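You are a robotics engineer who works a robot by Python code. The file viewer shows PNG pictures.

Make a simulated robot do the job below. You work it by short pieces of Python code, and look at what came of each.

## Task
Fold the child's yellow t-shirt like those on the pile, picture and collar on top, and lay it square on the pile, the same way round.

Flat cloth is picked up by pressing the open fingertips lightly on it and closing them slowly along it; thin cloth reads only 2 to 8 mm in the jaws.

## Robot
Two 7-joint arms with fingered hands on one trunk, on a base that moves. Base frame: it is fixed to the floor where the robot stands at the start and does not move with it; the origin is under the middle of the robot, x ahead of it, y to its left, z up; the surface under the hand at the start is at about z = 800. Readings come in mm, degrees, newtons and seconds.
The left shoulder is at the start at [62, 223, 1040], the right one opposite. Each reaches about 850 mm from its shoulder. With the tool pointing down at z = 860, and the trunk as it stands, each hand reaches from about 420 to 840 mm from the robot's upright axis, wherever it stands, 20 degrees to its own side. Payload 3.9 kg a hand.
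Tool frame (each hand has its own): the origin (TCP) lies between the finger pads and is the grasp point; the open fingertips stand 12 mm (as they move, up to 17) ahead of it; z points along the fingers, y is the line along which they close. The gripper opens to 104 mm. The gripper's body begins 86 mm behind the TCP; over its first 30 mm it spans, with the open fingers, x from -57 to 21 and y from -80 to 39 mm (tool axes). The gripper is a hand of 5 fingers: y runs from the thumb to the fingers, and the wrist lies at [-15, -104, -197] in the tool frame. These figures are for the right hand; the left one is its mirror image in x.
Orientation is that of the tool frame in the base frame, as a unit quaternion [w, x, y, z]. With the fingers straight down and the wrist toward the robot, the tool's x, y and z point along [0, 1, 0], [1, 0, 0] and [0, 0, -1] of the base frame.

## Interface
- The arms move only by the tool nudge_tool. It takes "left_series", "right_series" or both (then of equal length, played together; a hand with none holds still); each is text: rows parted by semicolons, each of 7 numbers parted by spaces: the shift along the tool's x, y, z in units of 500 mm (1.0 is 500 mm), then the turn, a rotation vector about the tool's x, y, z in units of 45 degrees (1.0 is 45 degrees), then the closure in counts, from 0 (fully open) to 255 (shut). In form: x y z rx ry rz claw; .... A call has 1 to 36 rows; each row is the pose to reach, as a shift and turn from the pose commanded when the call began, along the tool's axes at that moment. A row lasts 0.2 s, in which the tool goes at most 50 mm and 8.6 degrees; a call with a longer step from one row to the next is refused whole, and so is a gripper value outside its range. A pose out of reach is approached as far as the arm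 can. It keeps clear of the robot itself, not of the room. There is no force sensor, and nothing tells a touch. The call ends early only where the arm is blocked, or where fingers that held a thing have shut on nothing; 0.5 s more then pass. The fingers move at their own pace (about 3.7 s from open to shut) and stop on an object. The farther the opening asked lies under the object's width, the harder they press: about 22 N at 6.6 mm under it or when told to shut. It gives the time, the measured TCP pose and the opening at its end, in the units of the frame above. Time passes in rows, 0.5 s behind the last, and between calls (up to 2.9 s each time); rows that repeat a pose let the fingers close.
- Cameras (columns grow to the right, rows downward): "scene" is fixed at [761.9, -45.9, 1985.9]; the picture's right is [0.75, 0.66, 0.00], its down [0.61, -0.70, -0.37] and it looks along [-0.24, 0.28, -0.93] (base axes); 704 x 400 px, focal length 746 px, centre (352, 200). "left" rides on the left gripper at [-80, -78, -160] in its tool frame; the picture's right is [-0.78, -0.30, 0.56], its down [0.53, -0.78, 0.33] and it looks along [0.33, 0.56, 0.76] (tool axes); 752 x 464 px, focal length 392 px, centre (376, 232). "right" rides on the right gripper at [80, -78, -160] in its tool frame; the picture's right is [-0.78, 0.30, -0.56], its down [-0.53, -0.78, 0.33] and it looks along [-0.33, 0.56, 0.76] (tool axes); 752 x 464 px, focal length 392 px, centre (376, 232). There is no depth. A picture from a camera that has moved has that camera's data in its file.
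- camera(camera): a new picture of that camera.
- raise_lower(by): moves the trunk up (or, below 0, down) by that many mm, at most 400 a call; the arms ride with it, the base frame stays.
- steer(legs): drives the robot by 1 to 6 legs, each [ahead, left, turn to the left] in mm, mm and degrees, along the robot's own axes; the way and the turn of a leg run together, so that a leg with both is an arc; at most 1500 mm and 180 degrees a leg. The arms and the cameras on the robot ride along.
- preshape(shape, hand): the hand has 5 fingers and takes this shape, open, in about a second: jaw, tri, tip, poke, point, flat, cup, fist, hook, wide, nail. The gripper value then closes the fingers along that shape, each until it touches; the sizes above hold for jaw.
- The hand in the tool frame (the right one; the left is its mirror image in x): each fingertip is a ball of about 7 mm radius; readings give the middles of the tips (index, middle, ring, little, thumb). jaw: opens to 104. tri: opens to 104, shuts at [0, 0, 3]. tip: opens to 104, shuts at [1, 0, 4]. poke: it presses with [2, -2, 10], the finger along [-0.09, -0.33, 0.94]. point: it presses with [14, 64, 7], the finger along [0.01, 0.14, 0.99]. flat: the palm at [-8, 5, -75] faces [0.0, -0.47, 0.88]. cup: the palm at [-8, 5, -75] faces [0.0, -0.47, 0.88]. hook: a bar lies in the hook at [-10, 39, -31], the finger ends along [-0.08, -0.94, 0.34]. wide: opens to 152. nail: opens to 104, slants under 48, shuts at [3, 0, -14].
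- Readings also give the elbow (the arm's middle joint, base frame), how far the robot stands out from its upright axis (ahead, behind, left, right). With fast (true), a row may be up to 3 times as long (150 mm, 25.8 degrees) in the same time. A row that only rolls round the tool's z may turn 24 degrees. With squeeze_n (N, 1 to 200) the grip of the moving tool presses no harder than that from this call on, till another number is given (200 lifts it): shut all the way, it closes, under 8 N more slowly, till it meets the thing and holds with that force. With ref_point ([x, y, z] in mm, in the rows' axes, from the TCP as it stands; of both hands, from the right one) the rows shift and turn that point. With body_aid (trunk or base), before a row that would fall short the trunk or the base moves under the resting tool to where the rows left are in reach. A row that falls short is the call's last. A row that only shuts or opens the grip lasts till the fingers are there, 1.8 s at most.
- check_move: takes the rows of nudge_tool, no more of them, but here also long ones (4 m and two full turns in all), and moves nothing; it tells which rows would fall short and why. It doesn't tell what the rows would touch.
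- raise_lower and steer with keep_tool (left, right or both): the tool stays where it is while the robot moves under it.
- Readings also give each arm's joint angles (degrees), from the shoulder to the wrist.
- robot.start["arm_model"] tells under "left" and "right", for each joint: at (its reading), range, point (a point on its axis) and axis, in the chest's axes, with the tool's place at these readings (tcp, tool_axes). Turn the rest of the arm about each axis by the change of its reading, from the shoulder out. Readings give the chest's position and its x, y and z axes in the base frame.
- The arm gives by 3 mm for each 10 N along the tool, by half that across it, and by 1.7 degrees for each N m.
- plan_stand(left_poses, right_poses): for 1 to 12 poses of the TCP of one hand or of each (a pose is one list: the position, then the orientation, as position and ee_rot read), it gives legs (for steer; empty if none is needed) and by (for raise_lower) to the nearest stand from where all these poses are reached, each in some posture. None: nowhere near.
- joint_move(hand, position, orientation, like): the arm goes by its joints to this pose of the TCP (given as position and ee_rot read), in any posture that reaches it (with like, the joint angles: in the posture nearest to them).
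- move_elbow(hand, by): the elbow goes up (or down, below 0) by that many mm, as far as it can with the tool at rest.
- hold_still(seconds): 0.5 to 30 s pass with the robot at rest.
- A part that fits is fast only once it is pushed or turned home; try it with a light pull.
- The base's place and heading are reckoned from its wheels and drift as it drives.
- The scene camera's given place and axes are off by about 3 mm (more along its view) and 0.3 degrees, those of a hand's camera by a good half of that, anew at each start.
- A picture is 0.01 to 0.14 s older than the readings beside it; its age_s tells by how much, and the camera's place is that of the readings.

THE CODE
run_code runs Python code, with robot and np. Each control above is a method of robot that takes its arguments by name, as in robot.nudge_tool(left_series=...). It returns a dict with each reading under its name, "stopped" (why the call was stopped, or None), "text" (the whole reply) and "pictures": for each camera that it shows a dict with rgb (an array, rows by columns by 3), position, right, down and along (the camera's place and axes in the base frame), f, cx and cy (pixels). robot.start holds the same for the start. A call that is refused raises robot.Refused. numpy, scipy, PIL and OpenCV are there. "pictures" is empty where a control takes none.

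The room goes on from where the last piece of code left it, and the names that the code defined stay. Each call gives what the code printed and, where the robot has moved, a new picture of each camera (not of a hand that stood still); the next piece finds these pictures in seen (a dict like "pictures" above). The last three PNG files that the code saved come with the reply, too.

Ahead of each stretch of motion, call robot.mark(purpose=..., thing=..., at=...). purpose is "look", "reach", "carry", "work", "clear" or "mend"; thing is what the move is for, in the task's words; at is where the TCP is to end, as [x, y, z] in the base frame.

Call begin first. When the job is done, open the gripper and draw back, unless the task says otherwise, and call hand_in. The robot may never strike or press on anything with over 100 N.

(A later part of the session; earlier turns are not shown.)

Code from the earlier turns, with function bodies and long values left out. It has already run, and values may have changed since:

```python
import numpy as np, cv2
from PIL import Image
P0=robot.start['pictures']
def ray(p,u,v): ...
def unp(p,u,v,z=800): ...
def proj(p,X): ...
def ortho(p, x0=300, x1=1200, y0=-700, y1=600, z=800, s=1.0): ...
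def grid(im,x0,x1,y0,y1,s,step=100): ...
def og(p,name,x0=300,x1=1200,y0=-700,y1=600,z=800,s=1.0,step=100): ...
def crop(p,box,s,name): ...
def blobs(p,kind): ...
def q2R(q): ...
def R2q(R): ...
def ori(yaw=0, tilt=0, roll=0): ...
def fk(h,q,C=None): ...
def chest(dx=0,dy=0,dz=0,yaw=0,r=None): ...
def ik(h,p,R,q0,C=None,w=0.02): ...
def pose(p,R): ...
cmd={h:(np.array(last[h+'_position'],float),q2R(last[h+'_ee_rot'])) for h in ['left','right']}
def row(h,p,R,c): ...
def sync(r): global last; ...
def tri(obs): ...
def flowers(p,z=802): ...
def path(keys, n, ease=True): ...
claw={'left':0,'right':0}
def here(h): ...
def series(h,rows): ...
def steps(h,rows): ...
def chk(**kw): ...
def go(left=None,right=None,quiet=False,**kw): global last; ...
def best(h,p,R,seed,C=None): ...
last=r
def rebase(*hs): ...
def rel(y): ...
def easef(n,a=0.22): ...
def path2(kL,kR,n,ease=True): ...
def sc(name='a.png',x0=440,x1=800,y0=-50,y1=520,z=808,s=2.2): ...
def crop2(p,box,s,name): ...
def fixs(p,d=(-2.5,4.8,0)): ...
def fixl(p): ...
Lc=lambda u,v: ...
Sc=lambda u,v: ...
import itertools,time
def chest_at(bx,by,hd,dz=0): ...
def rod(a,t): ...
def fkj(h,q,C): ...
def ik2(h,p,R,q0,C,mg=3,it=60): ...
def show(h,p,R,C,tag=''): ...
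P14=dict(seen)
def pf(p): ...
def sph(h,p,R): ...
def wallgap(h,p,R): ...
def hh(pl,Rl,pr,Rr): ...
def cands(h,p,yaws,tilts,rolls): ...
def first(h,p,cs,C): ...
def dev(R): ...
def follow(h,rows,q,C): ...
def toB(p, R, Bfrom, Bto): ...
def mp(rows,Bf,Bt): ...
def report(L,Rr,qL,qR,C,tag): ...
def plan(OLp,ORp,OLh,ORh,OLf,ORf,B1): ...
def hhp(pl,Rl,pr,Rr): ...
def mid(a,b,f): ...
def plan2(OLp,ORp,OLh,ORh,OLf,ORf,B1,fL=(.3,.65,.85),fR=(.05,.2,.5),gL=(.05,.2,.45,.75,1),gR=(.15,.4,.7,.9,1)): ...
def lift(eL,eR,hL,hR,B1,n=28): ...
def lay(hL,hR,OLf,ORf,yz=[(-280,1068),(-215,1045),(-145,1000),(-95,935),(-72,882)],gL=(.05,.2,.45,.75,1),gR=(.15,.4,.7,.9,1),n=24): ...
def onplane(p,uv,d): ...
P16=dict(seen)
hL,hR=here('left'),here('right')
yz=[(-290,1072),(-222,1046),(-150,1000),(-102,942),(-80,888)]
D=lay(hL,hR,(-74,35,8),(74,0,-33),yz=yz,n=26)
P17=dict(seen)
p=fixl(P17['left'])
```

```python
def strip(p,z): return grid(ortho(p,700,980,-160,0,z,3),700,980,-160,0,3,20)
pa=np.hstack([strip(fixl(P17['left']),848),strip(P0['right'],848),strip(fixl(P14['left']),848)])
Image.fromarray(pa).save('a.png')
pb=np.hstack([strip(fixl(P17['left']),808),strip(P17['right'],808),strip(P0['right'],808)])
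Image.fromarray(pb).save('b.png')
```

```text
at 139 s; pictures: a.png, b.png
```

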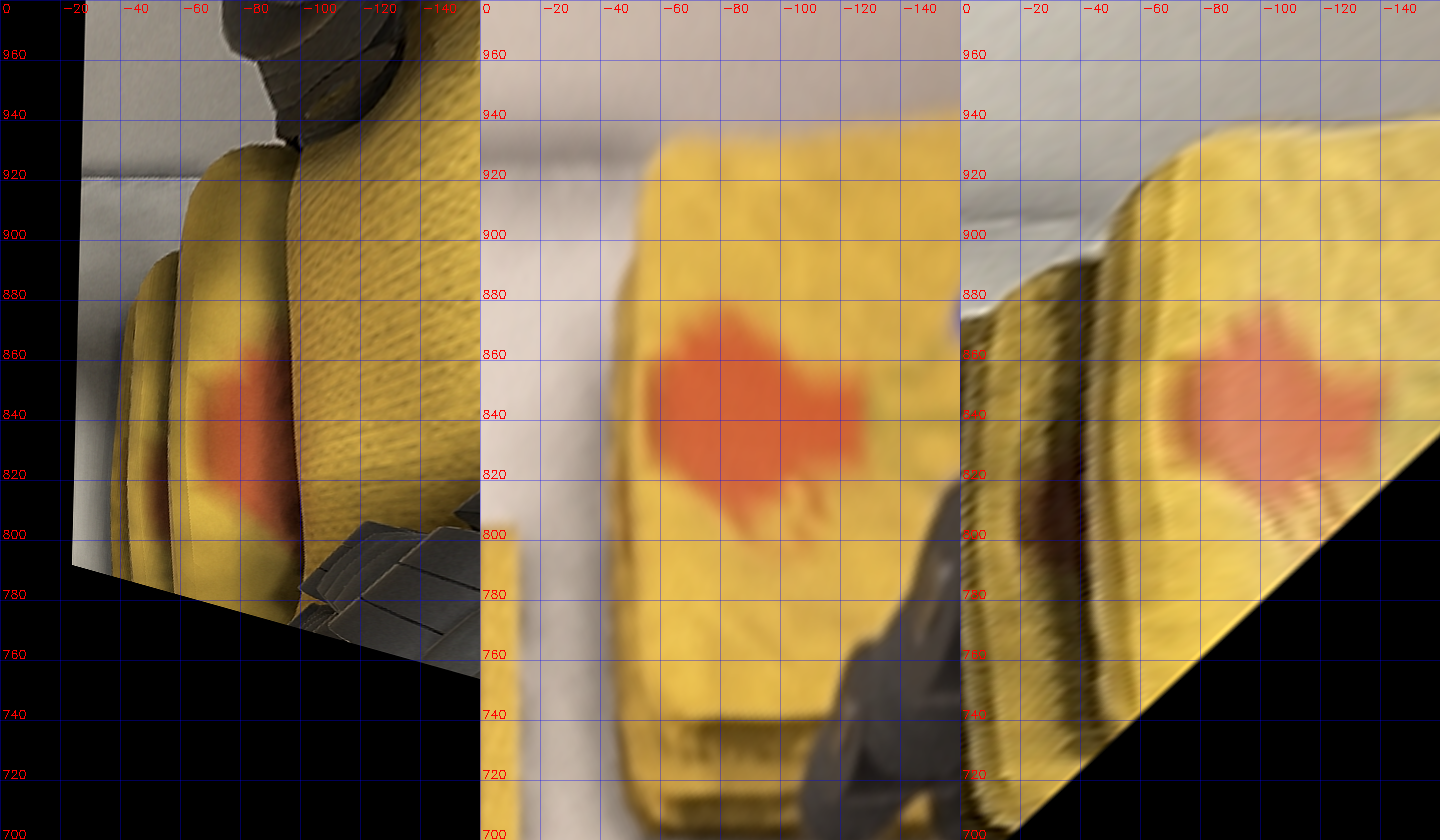

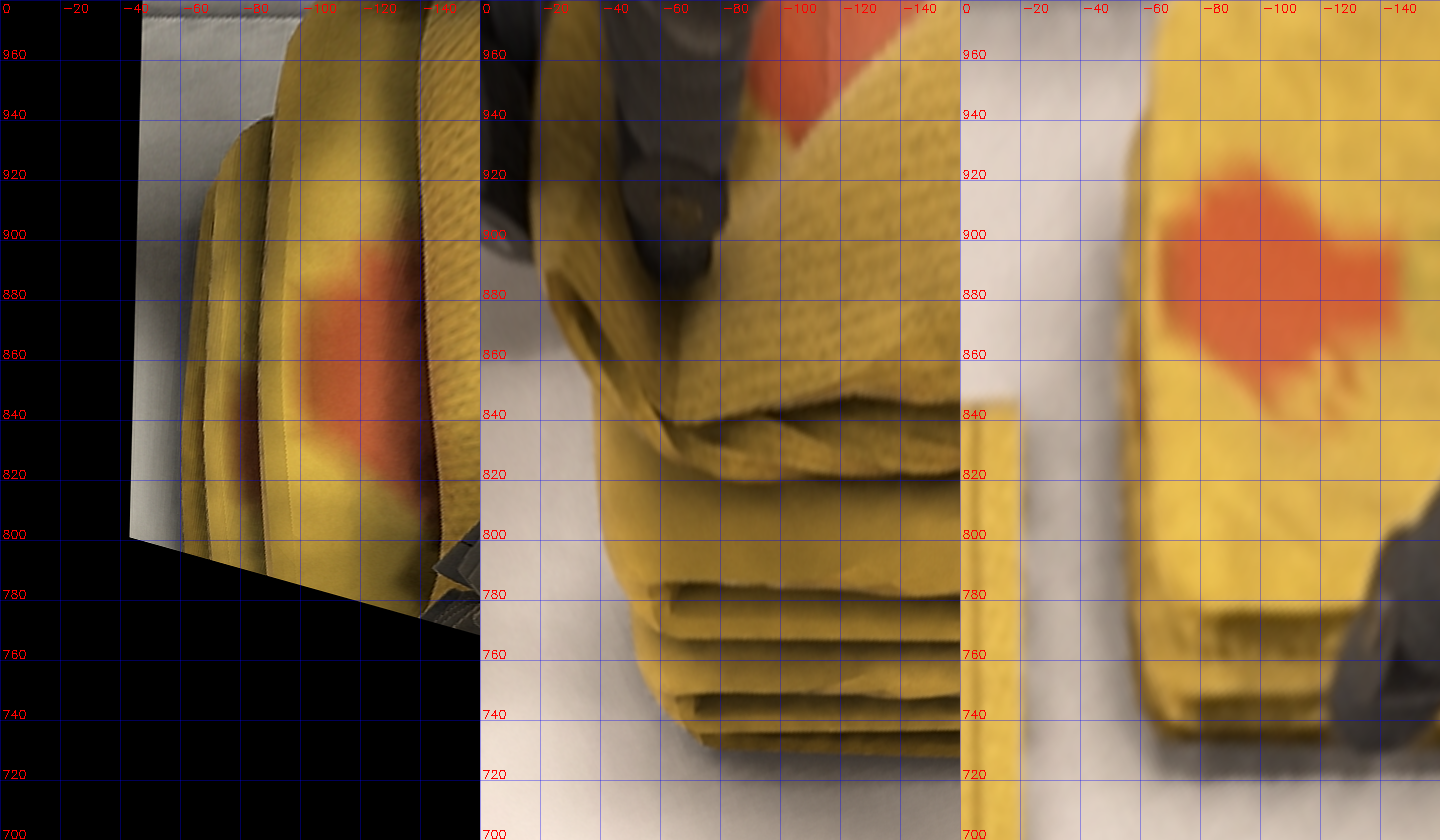

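```python
CAM={'left':(np.array([-80,-78,-160.]),np.array([-.78,-.30,.56]),np.array([.53,-.78,.33]),np.array([.33,.56,.76])),'right':(np.array([80,-78,-160.]),np.array([-.78,.30,-.56]),np.array([-.53,-.78,.33]),np.array([-.33,.56,.76]))}
MASK={h:cv2.dilate((np.array(P0[h]['rgb']).astype(int).max(2)<120).astype(np.uint8),np.ones((9,9))) for h in CAM}
MASK['right'][150:,450:]=1; MASK['left'][160:,:300]=1
G=np.array([[x,y,878] for x in np.linspace(730,940,7) for y in np.linspace(-310,-50,7)])
def vis(h,p,R):
    o,rr,dd,aa=CAM[h]; c={'position':np.array(p)+R.apply(o),'right':R.apply(rr),'down':R.apply(dd),'along':R.apply(aa),'f':392.4,'cx':376,'cy':232}
    uv=proj(c,G); ok=(uv[:,0]>2)&(uv[:,0]<750)&(uv[:,1]>2)&(uv[:,1]<462); i=np.clip(uv.astype(int),0,[751,463])
    return round(float((ok&(MASK[h][i[:,1],i[:,0]]==0)).mean()),2)
C=chest(); res=[]
for x,y,z,yw,t,ro in itertools.product([800,860],[-20,50],[980,1040],[-60,-45,-30],[15,30],[0,10]):
    R=ori(yw,t,ro); q,e,P=ik2('left',(x,y,z),R,last['left_joint angles'],C)
    if e<1: res.append((vis('left',(x,y,z),R),x,y,z,yw,t,ro))
print(sorted(res,reverse=True)[:12]); res=[]
for x,y,z,yw,t,ro in itertools.product([680,730],[-200,-130,-60],[980,1040],[60,40,20],[0,15],[-10,-25]):
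    R=ori(yw,t,ro); q,e,P=ik2('right',(x,y,z),R,last['right_joint angles'],C)
    if e<1 and P[3][1]>-325: res.append((vis('right',(x,y,z),R),x,y,z,yw,t,ro,int(P[3][1])))
print(sorted(res,reverse=True)[:12])
```

```text
[(1.0, 860, -20, 980, -60, 15, 0), (1.0, 800, 50, 980, -60, 30, 10), (1.0, 800, -20, 980, -60, 30, 10), (0.98, 860, 50, 1040, -60, 15, 0), (0.98, 800, 50, 1040, -60, 30, 10), (0.98, 800, 50, 1040, -60, 15, 10), (0.98, 800, 50, 1040, -60, 15, 0), (0.98, 800, -20, 980, -45, 15, 0), (0.96, 860, 50, 980, -60, 30, 0), (0.96, 800, 50, 1040, -60, 30, 0), (0.96, 800, 50, 980, -45, 30, 0), (0.96, 800, 50, 980, -60, 15, 0)]
[(0.98, 730, -200, 1040, 20, 0, -25, -306), (0.96, 730, -130, 1040, 20, 0, -25, -249), (0.94, 730, -200, 980, 20, 0, -25, -324), (0.92, 730, -200, 1040, 20, 0, -10, -306), (0.92, 680, -130, 1040, 20, 0, -25, -302), (0.9, 730, -130, 1040, 20, 15, -25, -317), (0.86, 730, -130, 1040, 40, 0, -25, -291), (0.8, 730, -200, 1040, 40, 0, -10, -299), (0.76, 680, -60, 1040, 20, 15, -25, -292), (0.76, 680, -60, 1040, 20, 0, -25, -240), (0.69, 730, -60, 1040, 20, 15, -25, -257), (0.69, 730, -130, 1040, 60, 0, -25, -305)]
at 139 s; pictures: none, as the robot has not moved
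```

```python
xl,xr=903,765
OLf=ori(-74,35,8); ORf=ori(74,0,-33)
L=[((xl,-79,884),OLf,255),((xl,-78,881),OLf,255)]; Rr=[((xr,-79,884),ORf,255),((xr,-78,880),ORf,255)]
for i in range(1,7):
    L.append(((xl,-78+2*i,881),ori(-74,35-2*i,8),255-14*i)); Rr.append(((xr,-78+2*i,880+0.7*i),ORf,255-14*i))
a,b=path2([L[-1],((xl-2,-45,882),ori(-74,20,8),171),((xl-4,-25,888),ori(-73,18,8),171),((xl-12,-12,925),ori(-70,16,6),165),((860,10,1000),ori(-60,15,0),120)],
          [Rr[-1],((xr,-46,885),ORf,171),((xr-2,-28,891),ori(73,0,-33),171),((xr-14,-30,930),ori(66,0,-32),165),((700,-120,1030),ori(25,0,-25),120)],16,ease=False)
report(L+a,Rr+b,last['left_joint angles'],last['right_joint angles'],chest(),'rel'); print(steps('left',L+a),steps('right',Rr+b)); chk(left=L+a,right=Rr+b)
```

```text
rel err 0.4 0.5 hh min 25 at 10 / 24 wall 35 182 R elbow y min -290 end [ 343. -290. 1170.] elbow z min 948 
    qL [ 96.  46. -52.  57.  92. -71. -29.] qR [125. -10. -93.  57.  81. -68.  14.]
(np.float64(16.0), np.float64(2.0)) (np.float64(17.4), np.float64(4.1))
['every row is in reach']
at 139 s; pictures: scene
```

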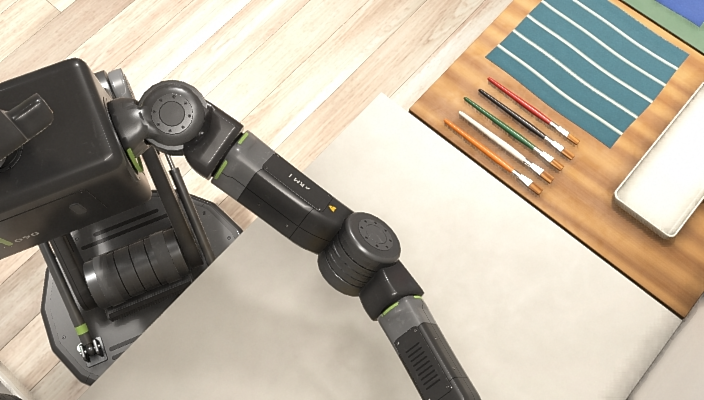

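```python
robot.mark(purpose='clear',thing="let go of the folded yellow t-shirt on the pile",at=[860,10,1000])
r=go(L+a,Rr+b)
```

```text
left cmd [ 860.   10. 1000.] meas [859.4, 9.1, 999.8] rot err 0.2 w 53.7 elbow [547.0, 269.0, 1037.0] q [96.8, 46.4, -53.2, 57.6, 92.2, -70.5, -28.3] 
   tips [[-6.7, 35.6, 3.5], [11.7, 35.1, 3.1], [27.5, 35.0, -0.4], [42.5, 36.1, -11.8], [0.0, -36.1, 3.3]]
right cmd [ 700. -120. 1030.] meas [699.9, -120.5, 1030.6] rot err 0.2 w 54.1 elbow [341.0, -294.0, 1169.0] q [124.2, -9.7, -91.3, 57.7, 79.4, -68.5, 14.1] 
   tips [[5.7, 34.1, 3.7], [-10.2, 35.0, 3.5], [-27.8, 34.6, 1.5], [-42.5, 36.9, -12.8], [-0.8, -36.2, 2.4]]
at 145 s; pictures: scene, right, left
```

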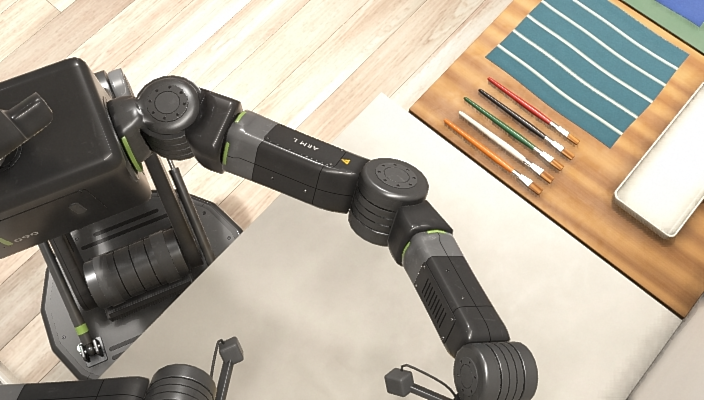

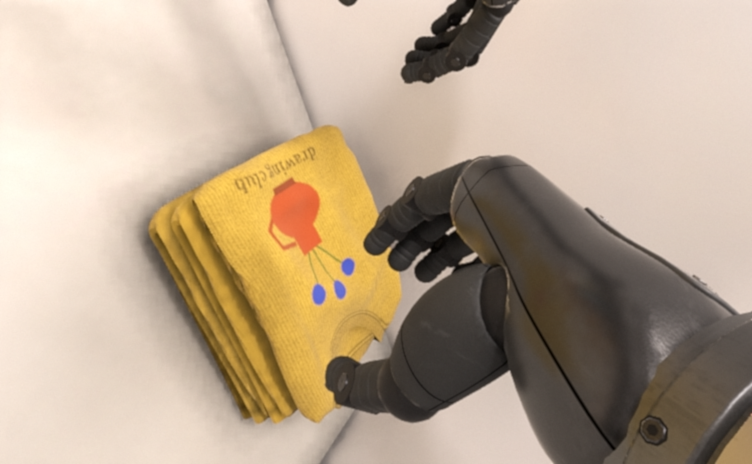

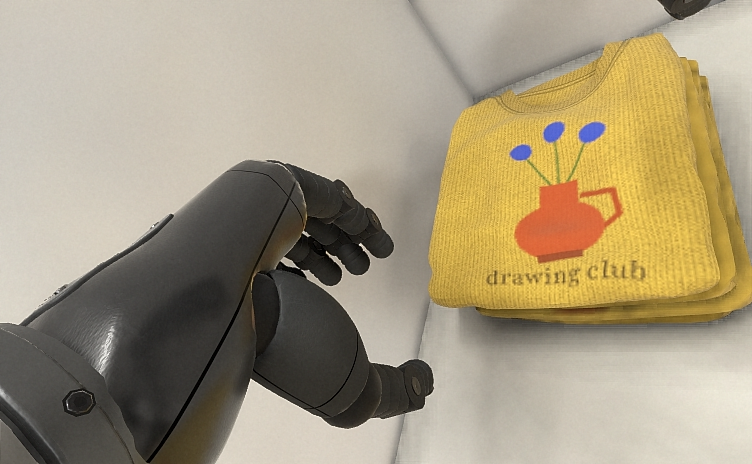

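```python
P18=dict(seen); pl=fixl(P18['left']); pr=P18['right']
bl=sorted([c for c,s in blobs(pl,'blue')],key=lambda c:c[0]); br=sorted([c for c,s in blobs(pr,'blue')],key=lambda c:-c[0])
for a_,b_ in zip(bl,br): print('flower',*[np.round(x,1) for x in tri([(pl,a_),(pr,b_)])[:1]])
for nm,a_,b_ in [('jug bottom far',(538,263),(291,177)),('jug bottom near',(582,259),(273,189)),('jug top far',(540,187),(322,241)),('jug top near',(577,180),(302,254)),('handle',(622,212),(270,231)),('far fold corner',(433,300),(333,126)),('near fold corner',(718,287),(195,193)),('near shoulder',(662,35),(318,421)),('collar bottom',(545,109),(352,322))]:
    X,e=tri([(pl,a_),(pr,b_)]); print(nm,X.round(0),e)
def st(p,z): return grid(ortho(p,690,990,-350,0,z,2),690,990,-350,0,2,50)
Image.fromarray(np.vstack([np.hstack([st(pl,878),st(pr,878)]),np.hstack([st(P16['right'],852),st(P0['right'],852)])])).save('a.png')
crop(pl,(410,10,752,350),3,'b.png'); crop(pr,(130,100,430,440),3,'c.png')
```

```text
flower [ 855.4 -185.1  889.8]
flower [ 826.9 -195.   894. ]
flower [ 797.8 -181.5  895.1]
jug bottom far [836. -78. 880.] [[0.0, 0.1], [0.1, 0.0]]
jug bottom near [807. -78. 882.] [[-1.2, -1.5], [-1.3, -0.6]]
jug top far [ 838. -146.  885.] [[-0.5, -0.7], [-0.7, -0.2]]
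jug top near [ 810. -145.  883.] [[0.4, 0.5], [0.5, 0.2]]
handle [ 781. -107.  888.] [[-0.7, -0.8], [-0.7, -0.3]]
far fold corner [920. -49. 883.] [[-0.3, -0.4], [-0.4, -0.2]]
near fold corner [739. -55. 879.] [[-1.3, -1.4], [-1.2, -0.6]]
near shoulder [ 749. -289.  880.] [[-1.5, -2.1], [-2.2, -0.7]]
collar bottom [ 843. -247.  878.] [[-0.8, -1.1], [-1.2, -0.4]]
at 145 s; pictures: a.png, b.png, c.png
```

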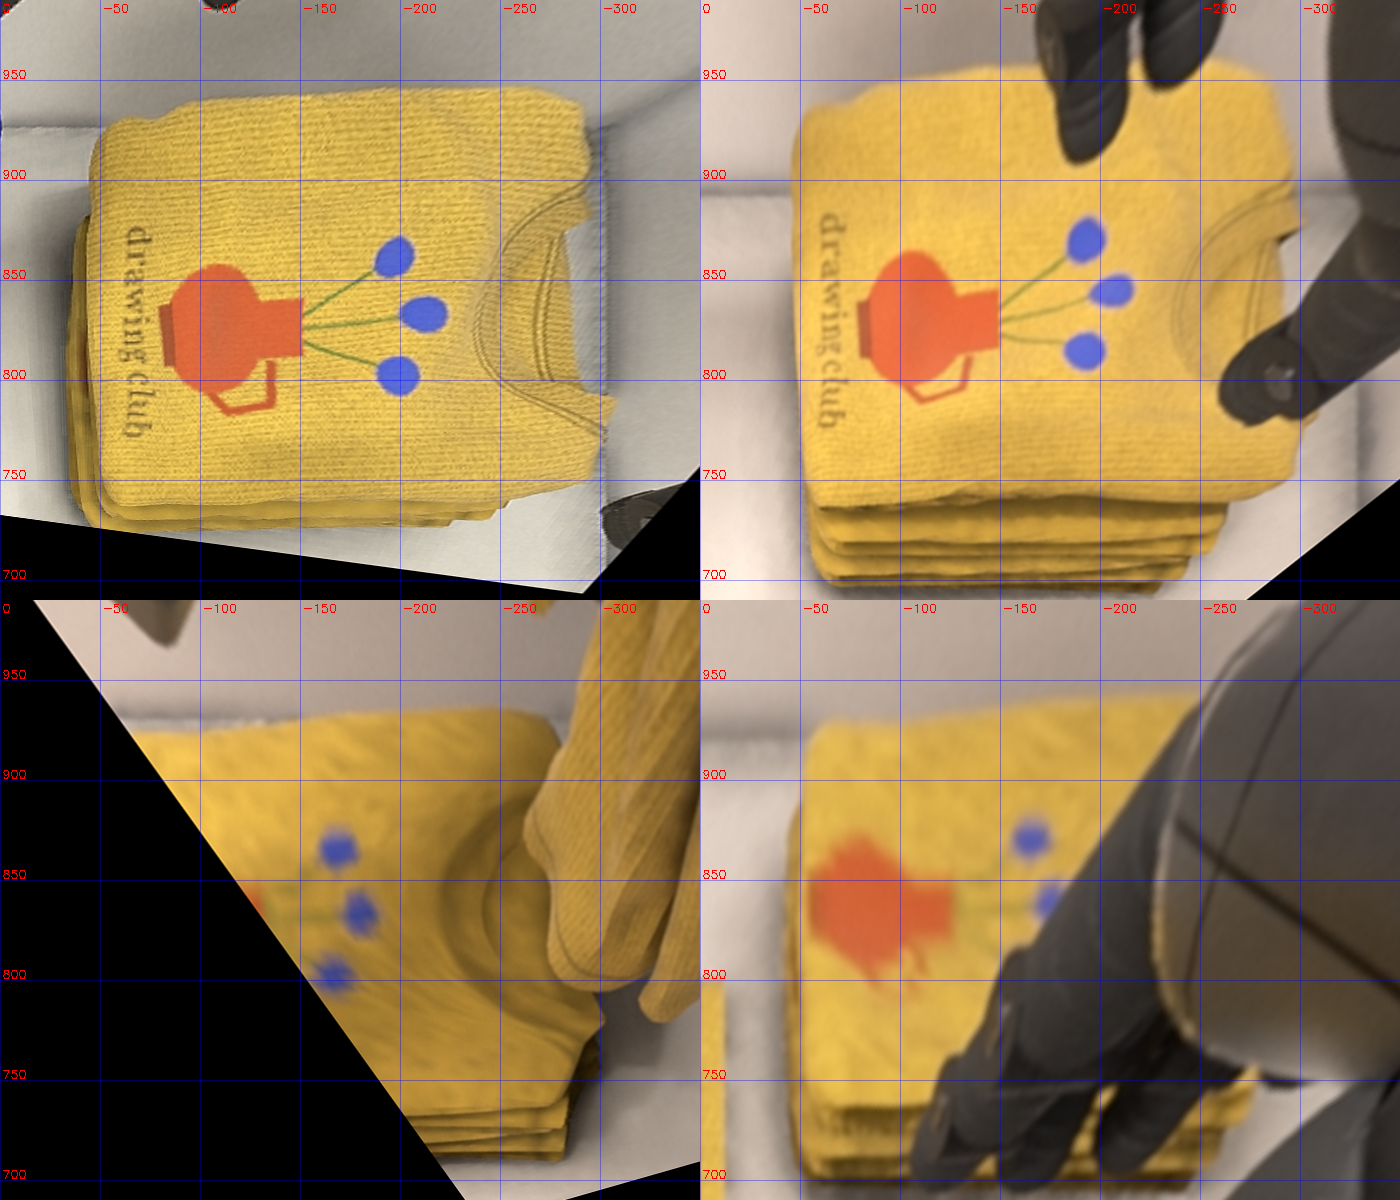

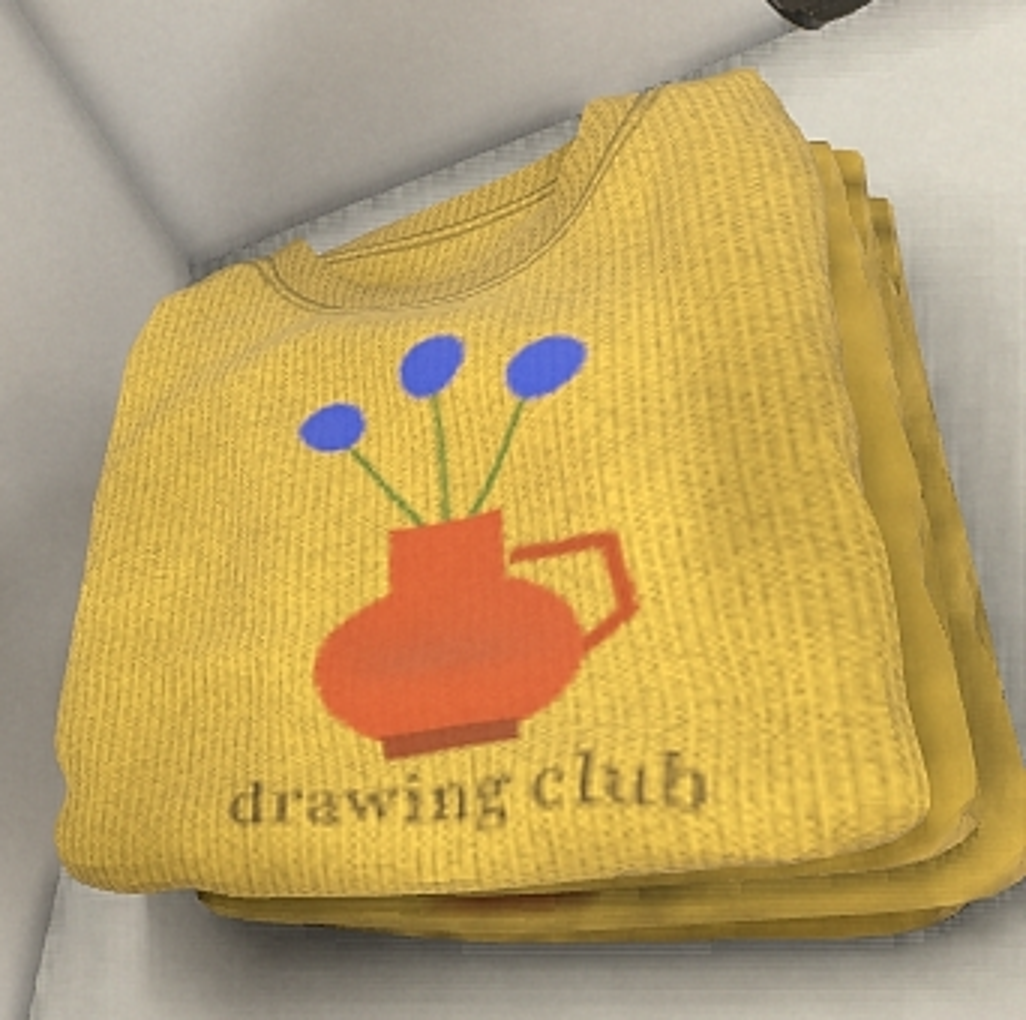

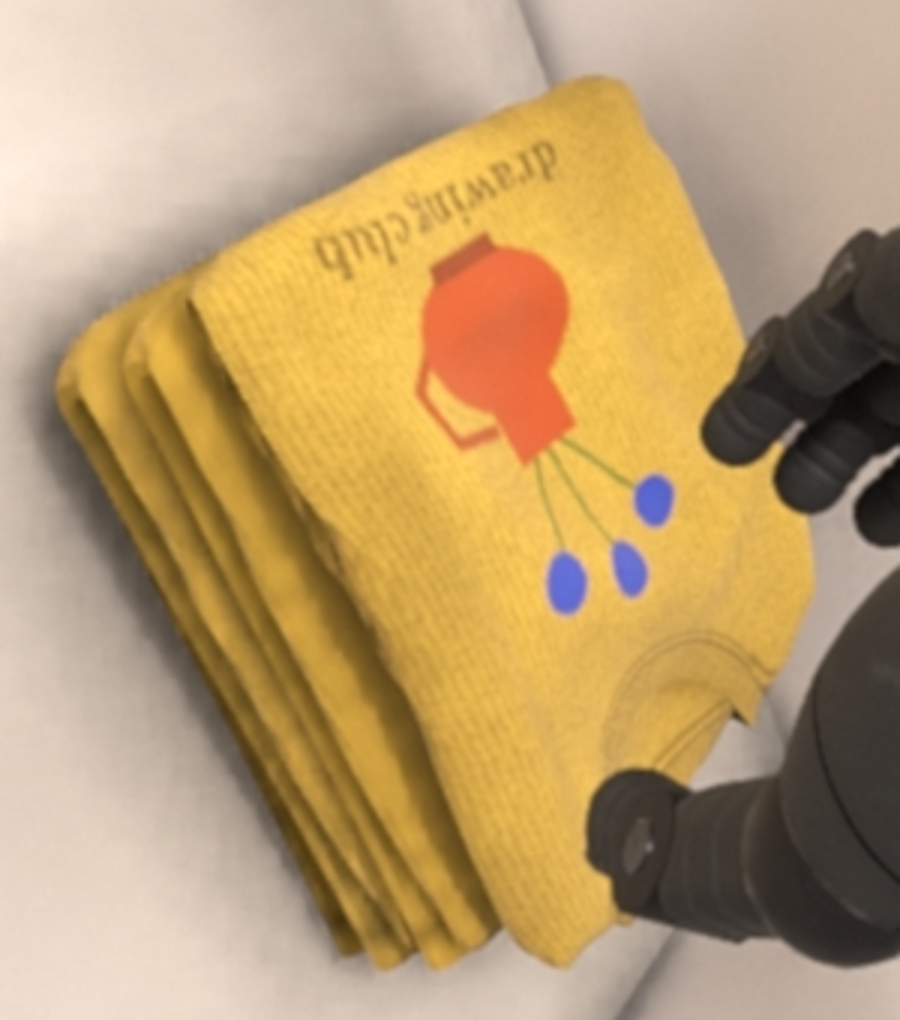

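```python
robot.mark(purpose='work',thing="pat the folded yellow t-shirt flat on the pile",at=[850,-175,800])
r=robot.preshape(shape='flat',hand='left'); last=r; claw['left']=0
print(r['left_position'],r['left_gripper_width'],r['left_fingertips'])
T=np.array(r['left_fingertips']); palm=np.array([8,5,-75.])
for t in [24,28,32]:
    R=ori(0,t); print(t,R.apply(T-palm).round(0).tolist(),'cam',R.apply(np.array([-85,-86,-172])-palm).round(0),'wrist',R.apply(np.array([15,-104,-197])-palm).round(0))
```

```text
[859.5, 9.1, 999.8] 95.9 [[-12.8, 95.0, -23.4], [10.9, 104.0, -17.1], [32.1, 92.7, -18.9], [53.9, 73.4, -33.0], [-45.7, 53.6, -45.8]]
24 [[103.0, -21.0, -11.0], [114.0, 3.0, -13.0], [103.0, 24.0, -16.0], [80.0, 46.0, -11.0], [56.0, -54.0, -7.0]] cam [-123.  -93.   52.] wrist [-149.    7.   67.]
28 [[104.0, -21.0, -3.0], [115.0, 3.0, -5.0], [104.0, 24.0, -8.0], [80.0, 46.0, -5.0], [57.0, -54.0, -3.0]] cam [-126.  -93.   43.] wrist [-154.    7.   57.]
32 [[104.0, -21.0, 4.0], [115.0, 3.0, 3.0], [104.0, 24.0, -1.0], [80.0, 46.0, 1.0], [57.0, -54.0, 1.0]] cam [-129.  -93.   34.] wrist [-157.    7.   46.]
at 146 s; pictures: scene, left
```

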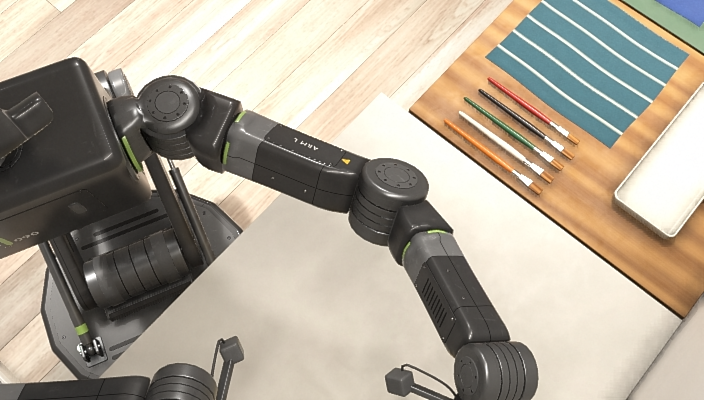

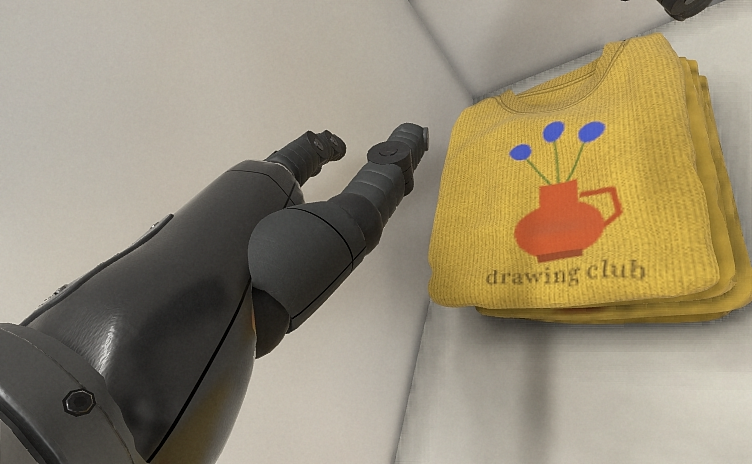

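```python
OP=ori(-35,30,0)
def pt(x,y,z,R=OP): return (np.array([x,y,z])-R.apply(palm),R,0)
kL=[here('left'),pt(815,-70,1010,ori(-45,24,0)),pt(820,-150,945),pt(820,-155,884)]
kR=[here('right'),((680,-110,1085),ori(22,6,-20),80),((650,-90,1130),ori(18,12,-15),30),((640,-80,1145),ori(15,15,-12),0)]
L,Rr=path2(kL,kR,18)
report(L,Rr,last['left_joint angles'],last['right_joint angles'],chest(),'pat'); print(steps('left',L),steps('right',Rr),kL[-1][0].round(0))
r=robot.check_move(left_series=series('left',L),right_series=series('right',Rr)); print(r['text'])
```

```text
pat err 0.4 0.2 hh min 18 at 8 / 18 wall 73 243 R elbow y min -322 end [ 305. -322. 1224.] elbow z min 914 
    qL [ 73.  32. -62.  76.  22. -39.  46.] qR [134.  -2. -83.  72.  79. -70.  39.]
(np.float64(23.6), np.float64(2.9)) (np.float64(12.6), np.float64(1.7)) [ 843. -181.  817.]
every row is in reach
left fingertips at the last pose, as now bent (base frame): [[893.0, -232.0, 883.0], [915.0, -219.0, 883.0], [919.0, -196.0, 879.0], [912.0, -164.0, 881.0], [835.0, -232.0, 882.0]]
right fingertips at the last pose, as now bent (base frame): [[672.0, -67.0, 1149.0], [675.0, -83.0, 1152.0], [679.0, -99.0, 1159.0], [680.0, -111.0, 1174.0], [608.0, -91.0, 1133.0]]
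at 146 s; pictures: scene
```

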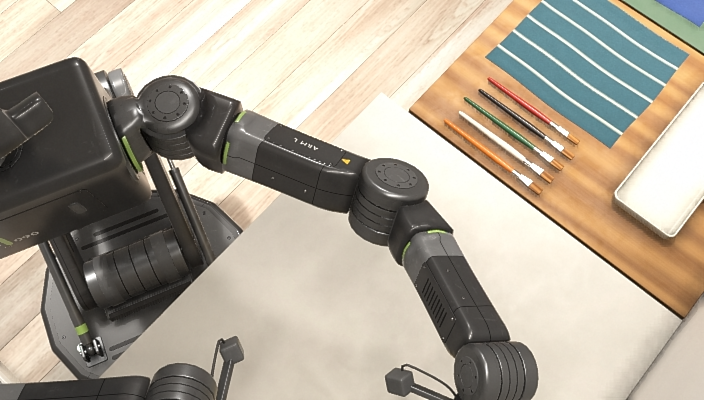

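```python
kL=[here('left'),pt(820,-60,1020,ori(-47,22,0)),pt(820,-153,945),pt(820,-155,884)]
kR=[here('right'),((682,-105,1105),ori(22,6,-20),60),((660,-75,1135),ori(18,12,-15),15),((655,-65,1145),ori(15,15,-12),0)]
L,Rr=path2(kL,kR,18)
report(L,Rr,last['left_joint angles'],last['right_joint angles'],chest(),'pat')
robot.mark(purpose='work',thing="pat the folded yellow t-shirt flat on the pile",at=[843,-181,812])
r=go(L,Rr)
```

```text
pat err 0.4 0.2 hh min 27 at 7 / 18 wall 73 244 R elbow y min -300 end [ 313. -300. 1221.] elbow z min 915 
    qL [ 73.  32. -62.  76.  22. -39.  46.] qR [134.  -7. -84.  66.  80. -70.  38.]
left cmd [ 842.6 -180.6  816.5] meas [841.9, -181.7, 816.6] rot err 0.3 w 0.0 elbow [538.0, 199.0, 916.0] q [73.2, 32.0, -62.3, 76.1, 22.7, -39.2, 46.2] 
   tips [[-12.8, 95.0, -23.4], [10.3, 106.1, -19.1], [32.4, 97.1, -24.4], [55.2, 76.4, -36.1], [-40.7, 57.0, -47.6]]
right cmd [ 655.  -65. 1145.] meas [655.4, -65.2, 1145.0] rot err 0.2 w 97.8 elbow [311.0, -301.0, 1221.0] q [134.2, -6.3, -83.2, 66.1, 79.4, -69.8, 37.7] 
   tips [[6.1, 58.0, 3.1], [-10.3, 59.2, 4.2], [-28.1, 59.0, -0.5], [-44.2, 56.8, -19.1], [0.0, -59.1, 1.3]]
at 150 s; pictures: scene, right, left
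```

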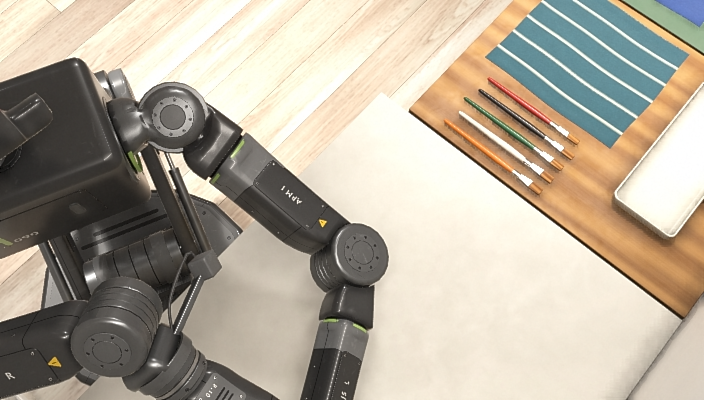

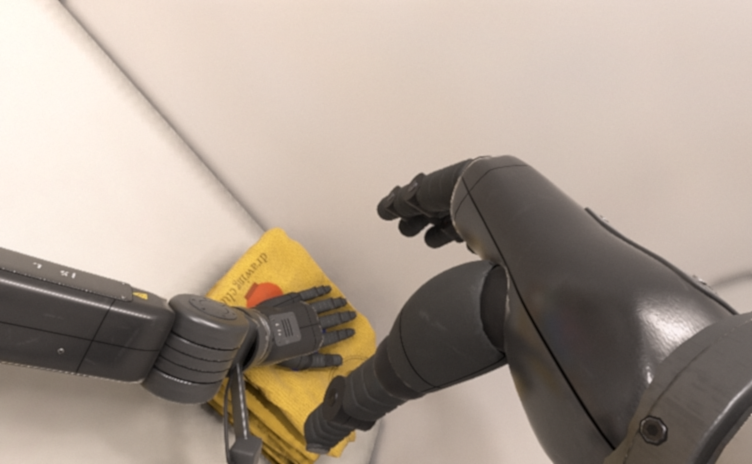

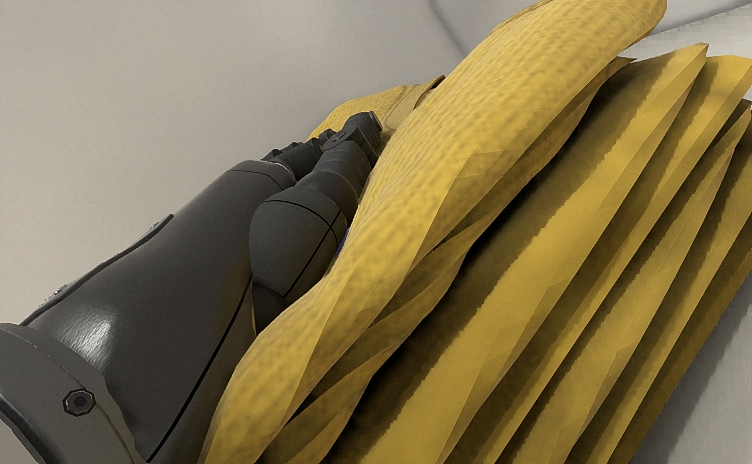

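```python
L=[pt(820,-155,880),pt(820,-155,877),pt(820,-155,877),pt(820,-155,877)]
r=go(L)
robot.mark(purpose='clear',thing="draw back from the folded yellow t-shirt on the pile",at=[780,60,1010])
L=path([here('left'),pt(820,-155,925),pt(800,-70,1000,ori(-45,22,0)),((780,60,1010),ori(-55,18,0),0)],16)
print(steps('left',L),min(hh(a[0],a[1],*cmd['right']) for a in L)); chk(left=L)
```

```text
left cmd [ 842.6 -180.6  809.5] meas [842.4, -181.8, 813.1] rot err 0.1 w 95.9 elbow [537.0, 197.0, 914.0] q [72.7, 31.7, -62.0, 75.7, 22.0, -39.0, 46.6] 
   tips [[-12.2, 95.9, -25.4], [9.3, 105.7, -19.4], [32.9, 96.3, -24.4], [52.9, 75.3, -36.2], [-35.9, 57.0, -47.3]]
(np.float64(32.4), np.float64(3.0)) 42.23200390384606
['every row is in reach']
at 154 s; pictures: scene, left
```

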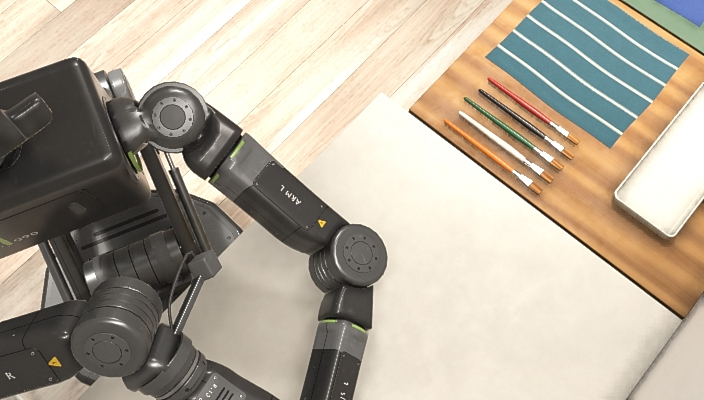

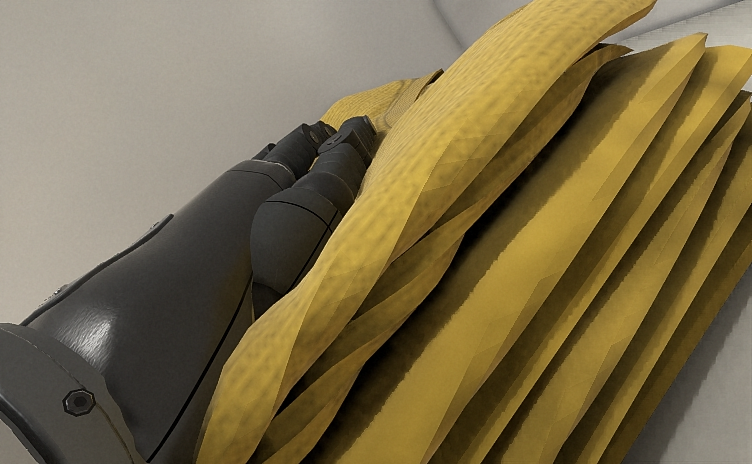

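```python
r=go(L)
pl=fixl(robot.camera(camera='left')['pictures']['left']); pr=robot.camera(camera='right')['pictures']['right']
print([(c.tolist(),unp(pl,*c,885).round(0).tolist()) for c,s in blobs(pl,'blue')]); print([(c.tolist(),unp(pr,*c,885).round(0).tolist()) for c,s in blobs(pr,'blue')])
bl=sorted([c for c,s in blobs(pl,'blue')],key=lambda c:unp(pl,*c,885)[0]); br=sorted([c for c,s in blobs(pr,'blue')],key=lambda c:unp(pr,*c,885)[0])
for a_,b_ in zip(bl,br): print('flower',tri([(pl,a_),(pr,b_)]))
Image.fromarray(np.hstack([st(pl,878),st(pr,878)])).save('a.png')
```

```text
left cmd [ 780.   60. 1010.] meas [779.4, 59.3, 1010.1] rot err 0.2 w 95.9 elbow [492.0, 372.0, 1027.0] q [91.2, 66.9, -53.1, 88.6, 94.7, -63.6, -10.6] 
   tips [[-12.2, 95.9, -25.4], [11.3, 105.5, -20.1], [32.9, 96.3, -24.4], [55.1, 75.0, -36.0], [-40.8, 56.1, -46.9]]
[([514.4, 133.9], [824.0, -196.0, 885.0]), ([540.4, 138.3], [794.0, -180.0, 885.0]), ([486.1, 146.4], [854.0, -188.0, 885.0])]
[([321.0, 328.9], [860.0, -190.0, 885.0]), ([316.2, 351.1], [829.0, -199.0, 885.0]), ([298.6, 361.9], [799.0, -184.0, 885.0])]
flower (array([ 797.52268758, -183.43372955,  883.4780128 ]), [[-1.9, -0.8], [-1.4, 1.0]])
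flower (array([ 825.91502938, -197.191426  ,  885.67339382]), [[-1.8, -0.7], [-1.2, 1.0]])
flower (array([ 855.21659826, -187.39062201,  887.21109503]), [[-1.8, -0.7], [-1.3, 1.0]])
at 159 s; pictures: scene, left, a.png
```

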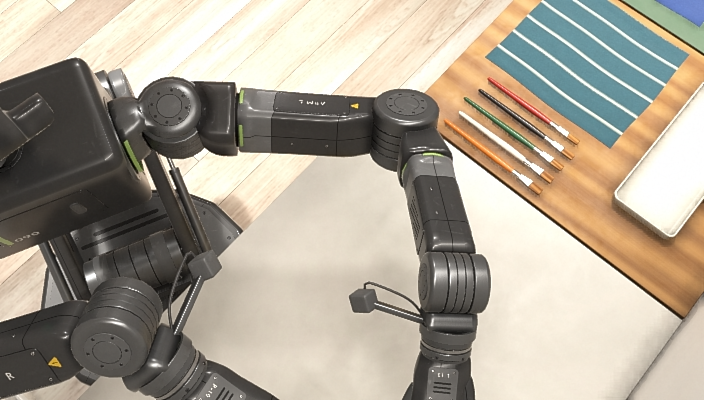

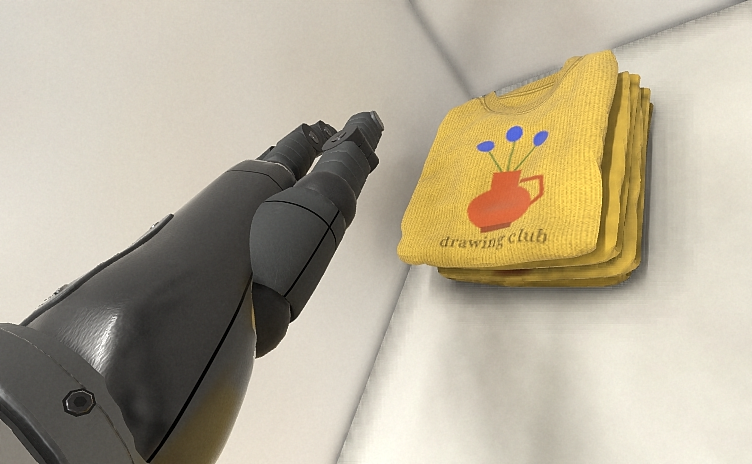

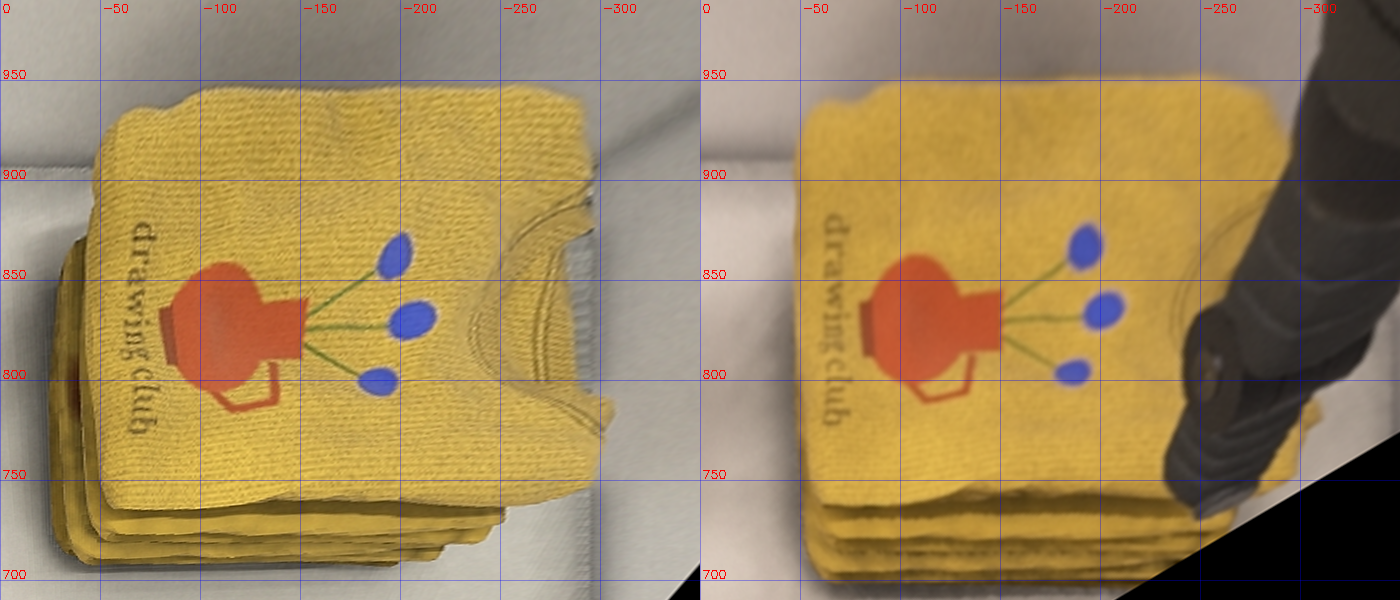

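Request:
hand_in()

```text
Handed in.
```

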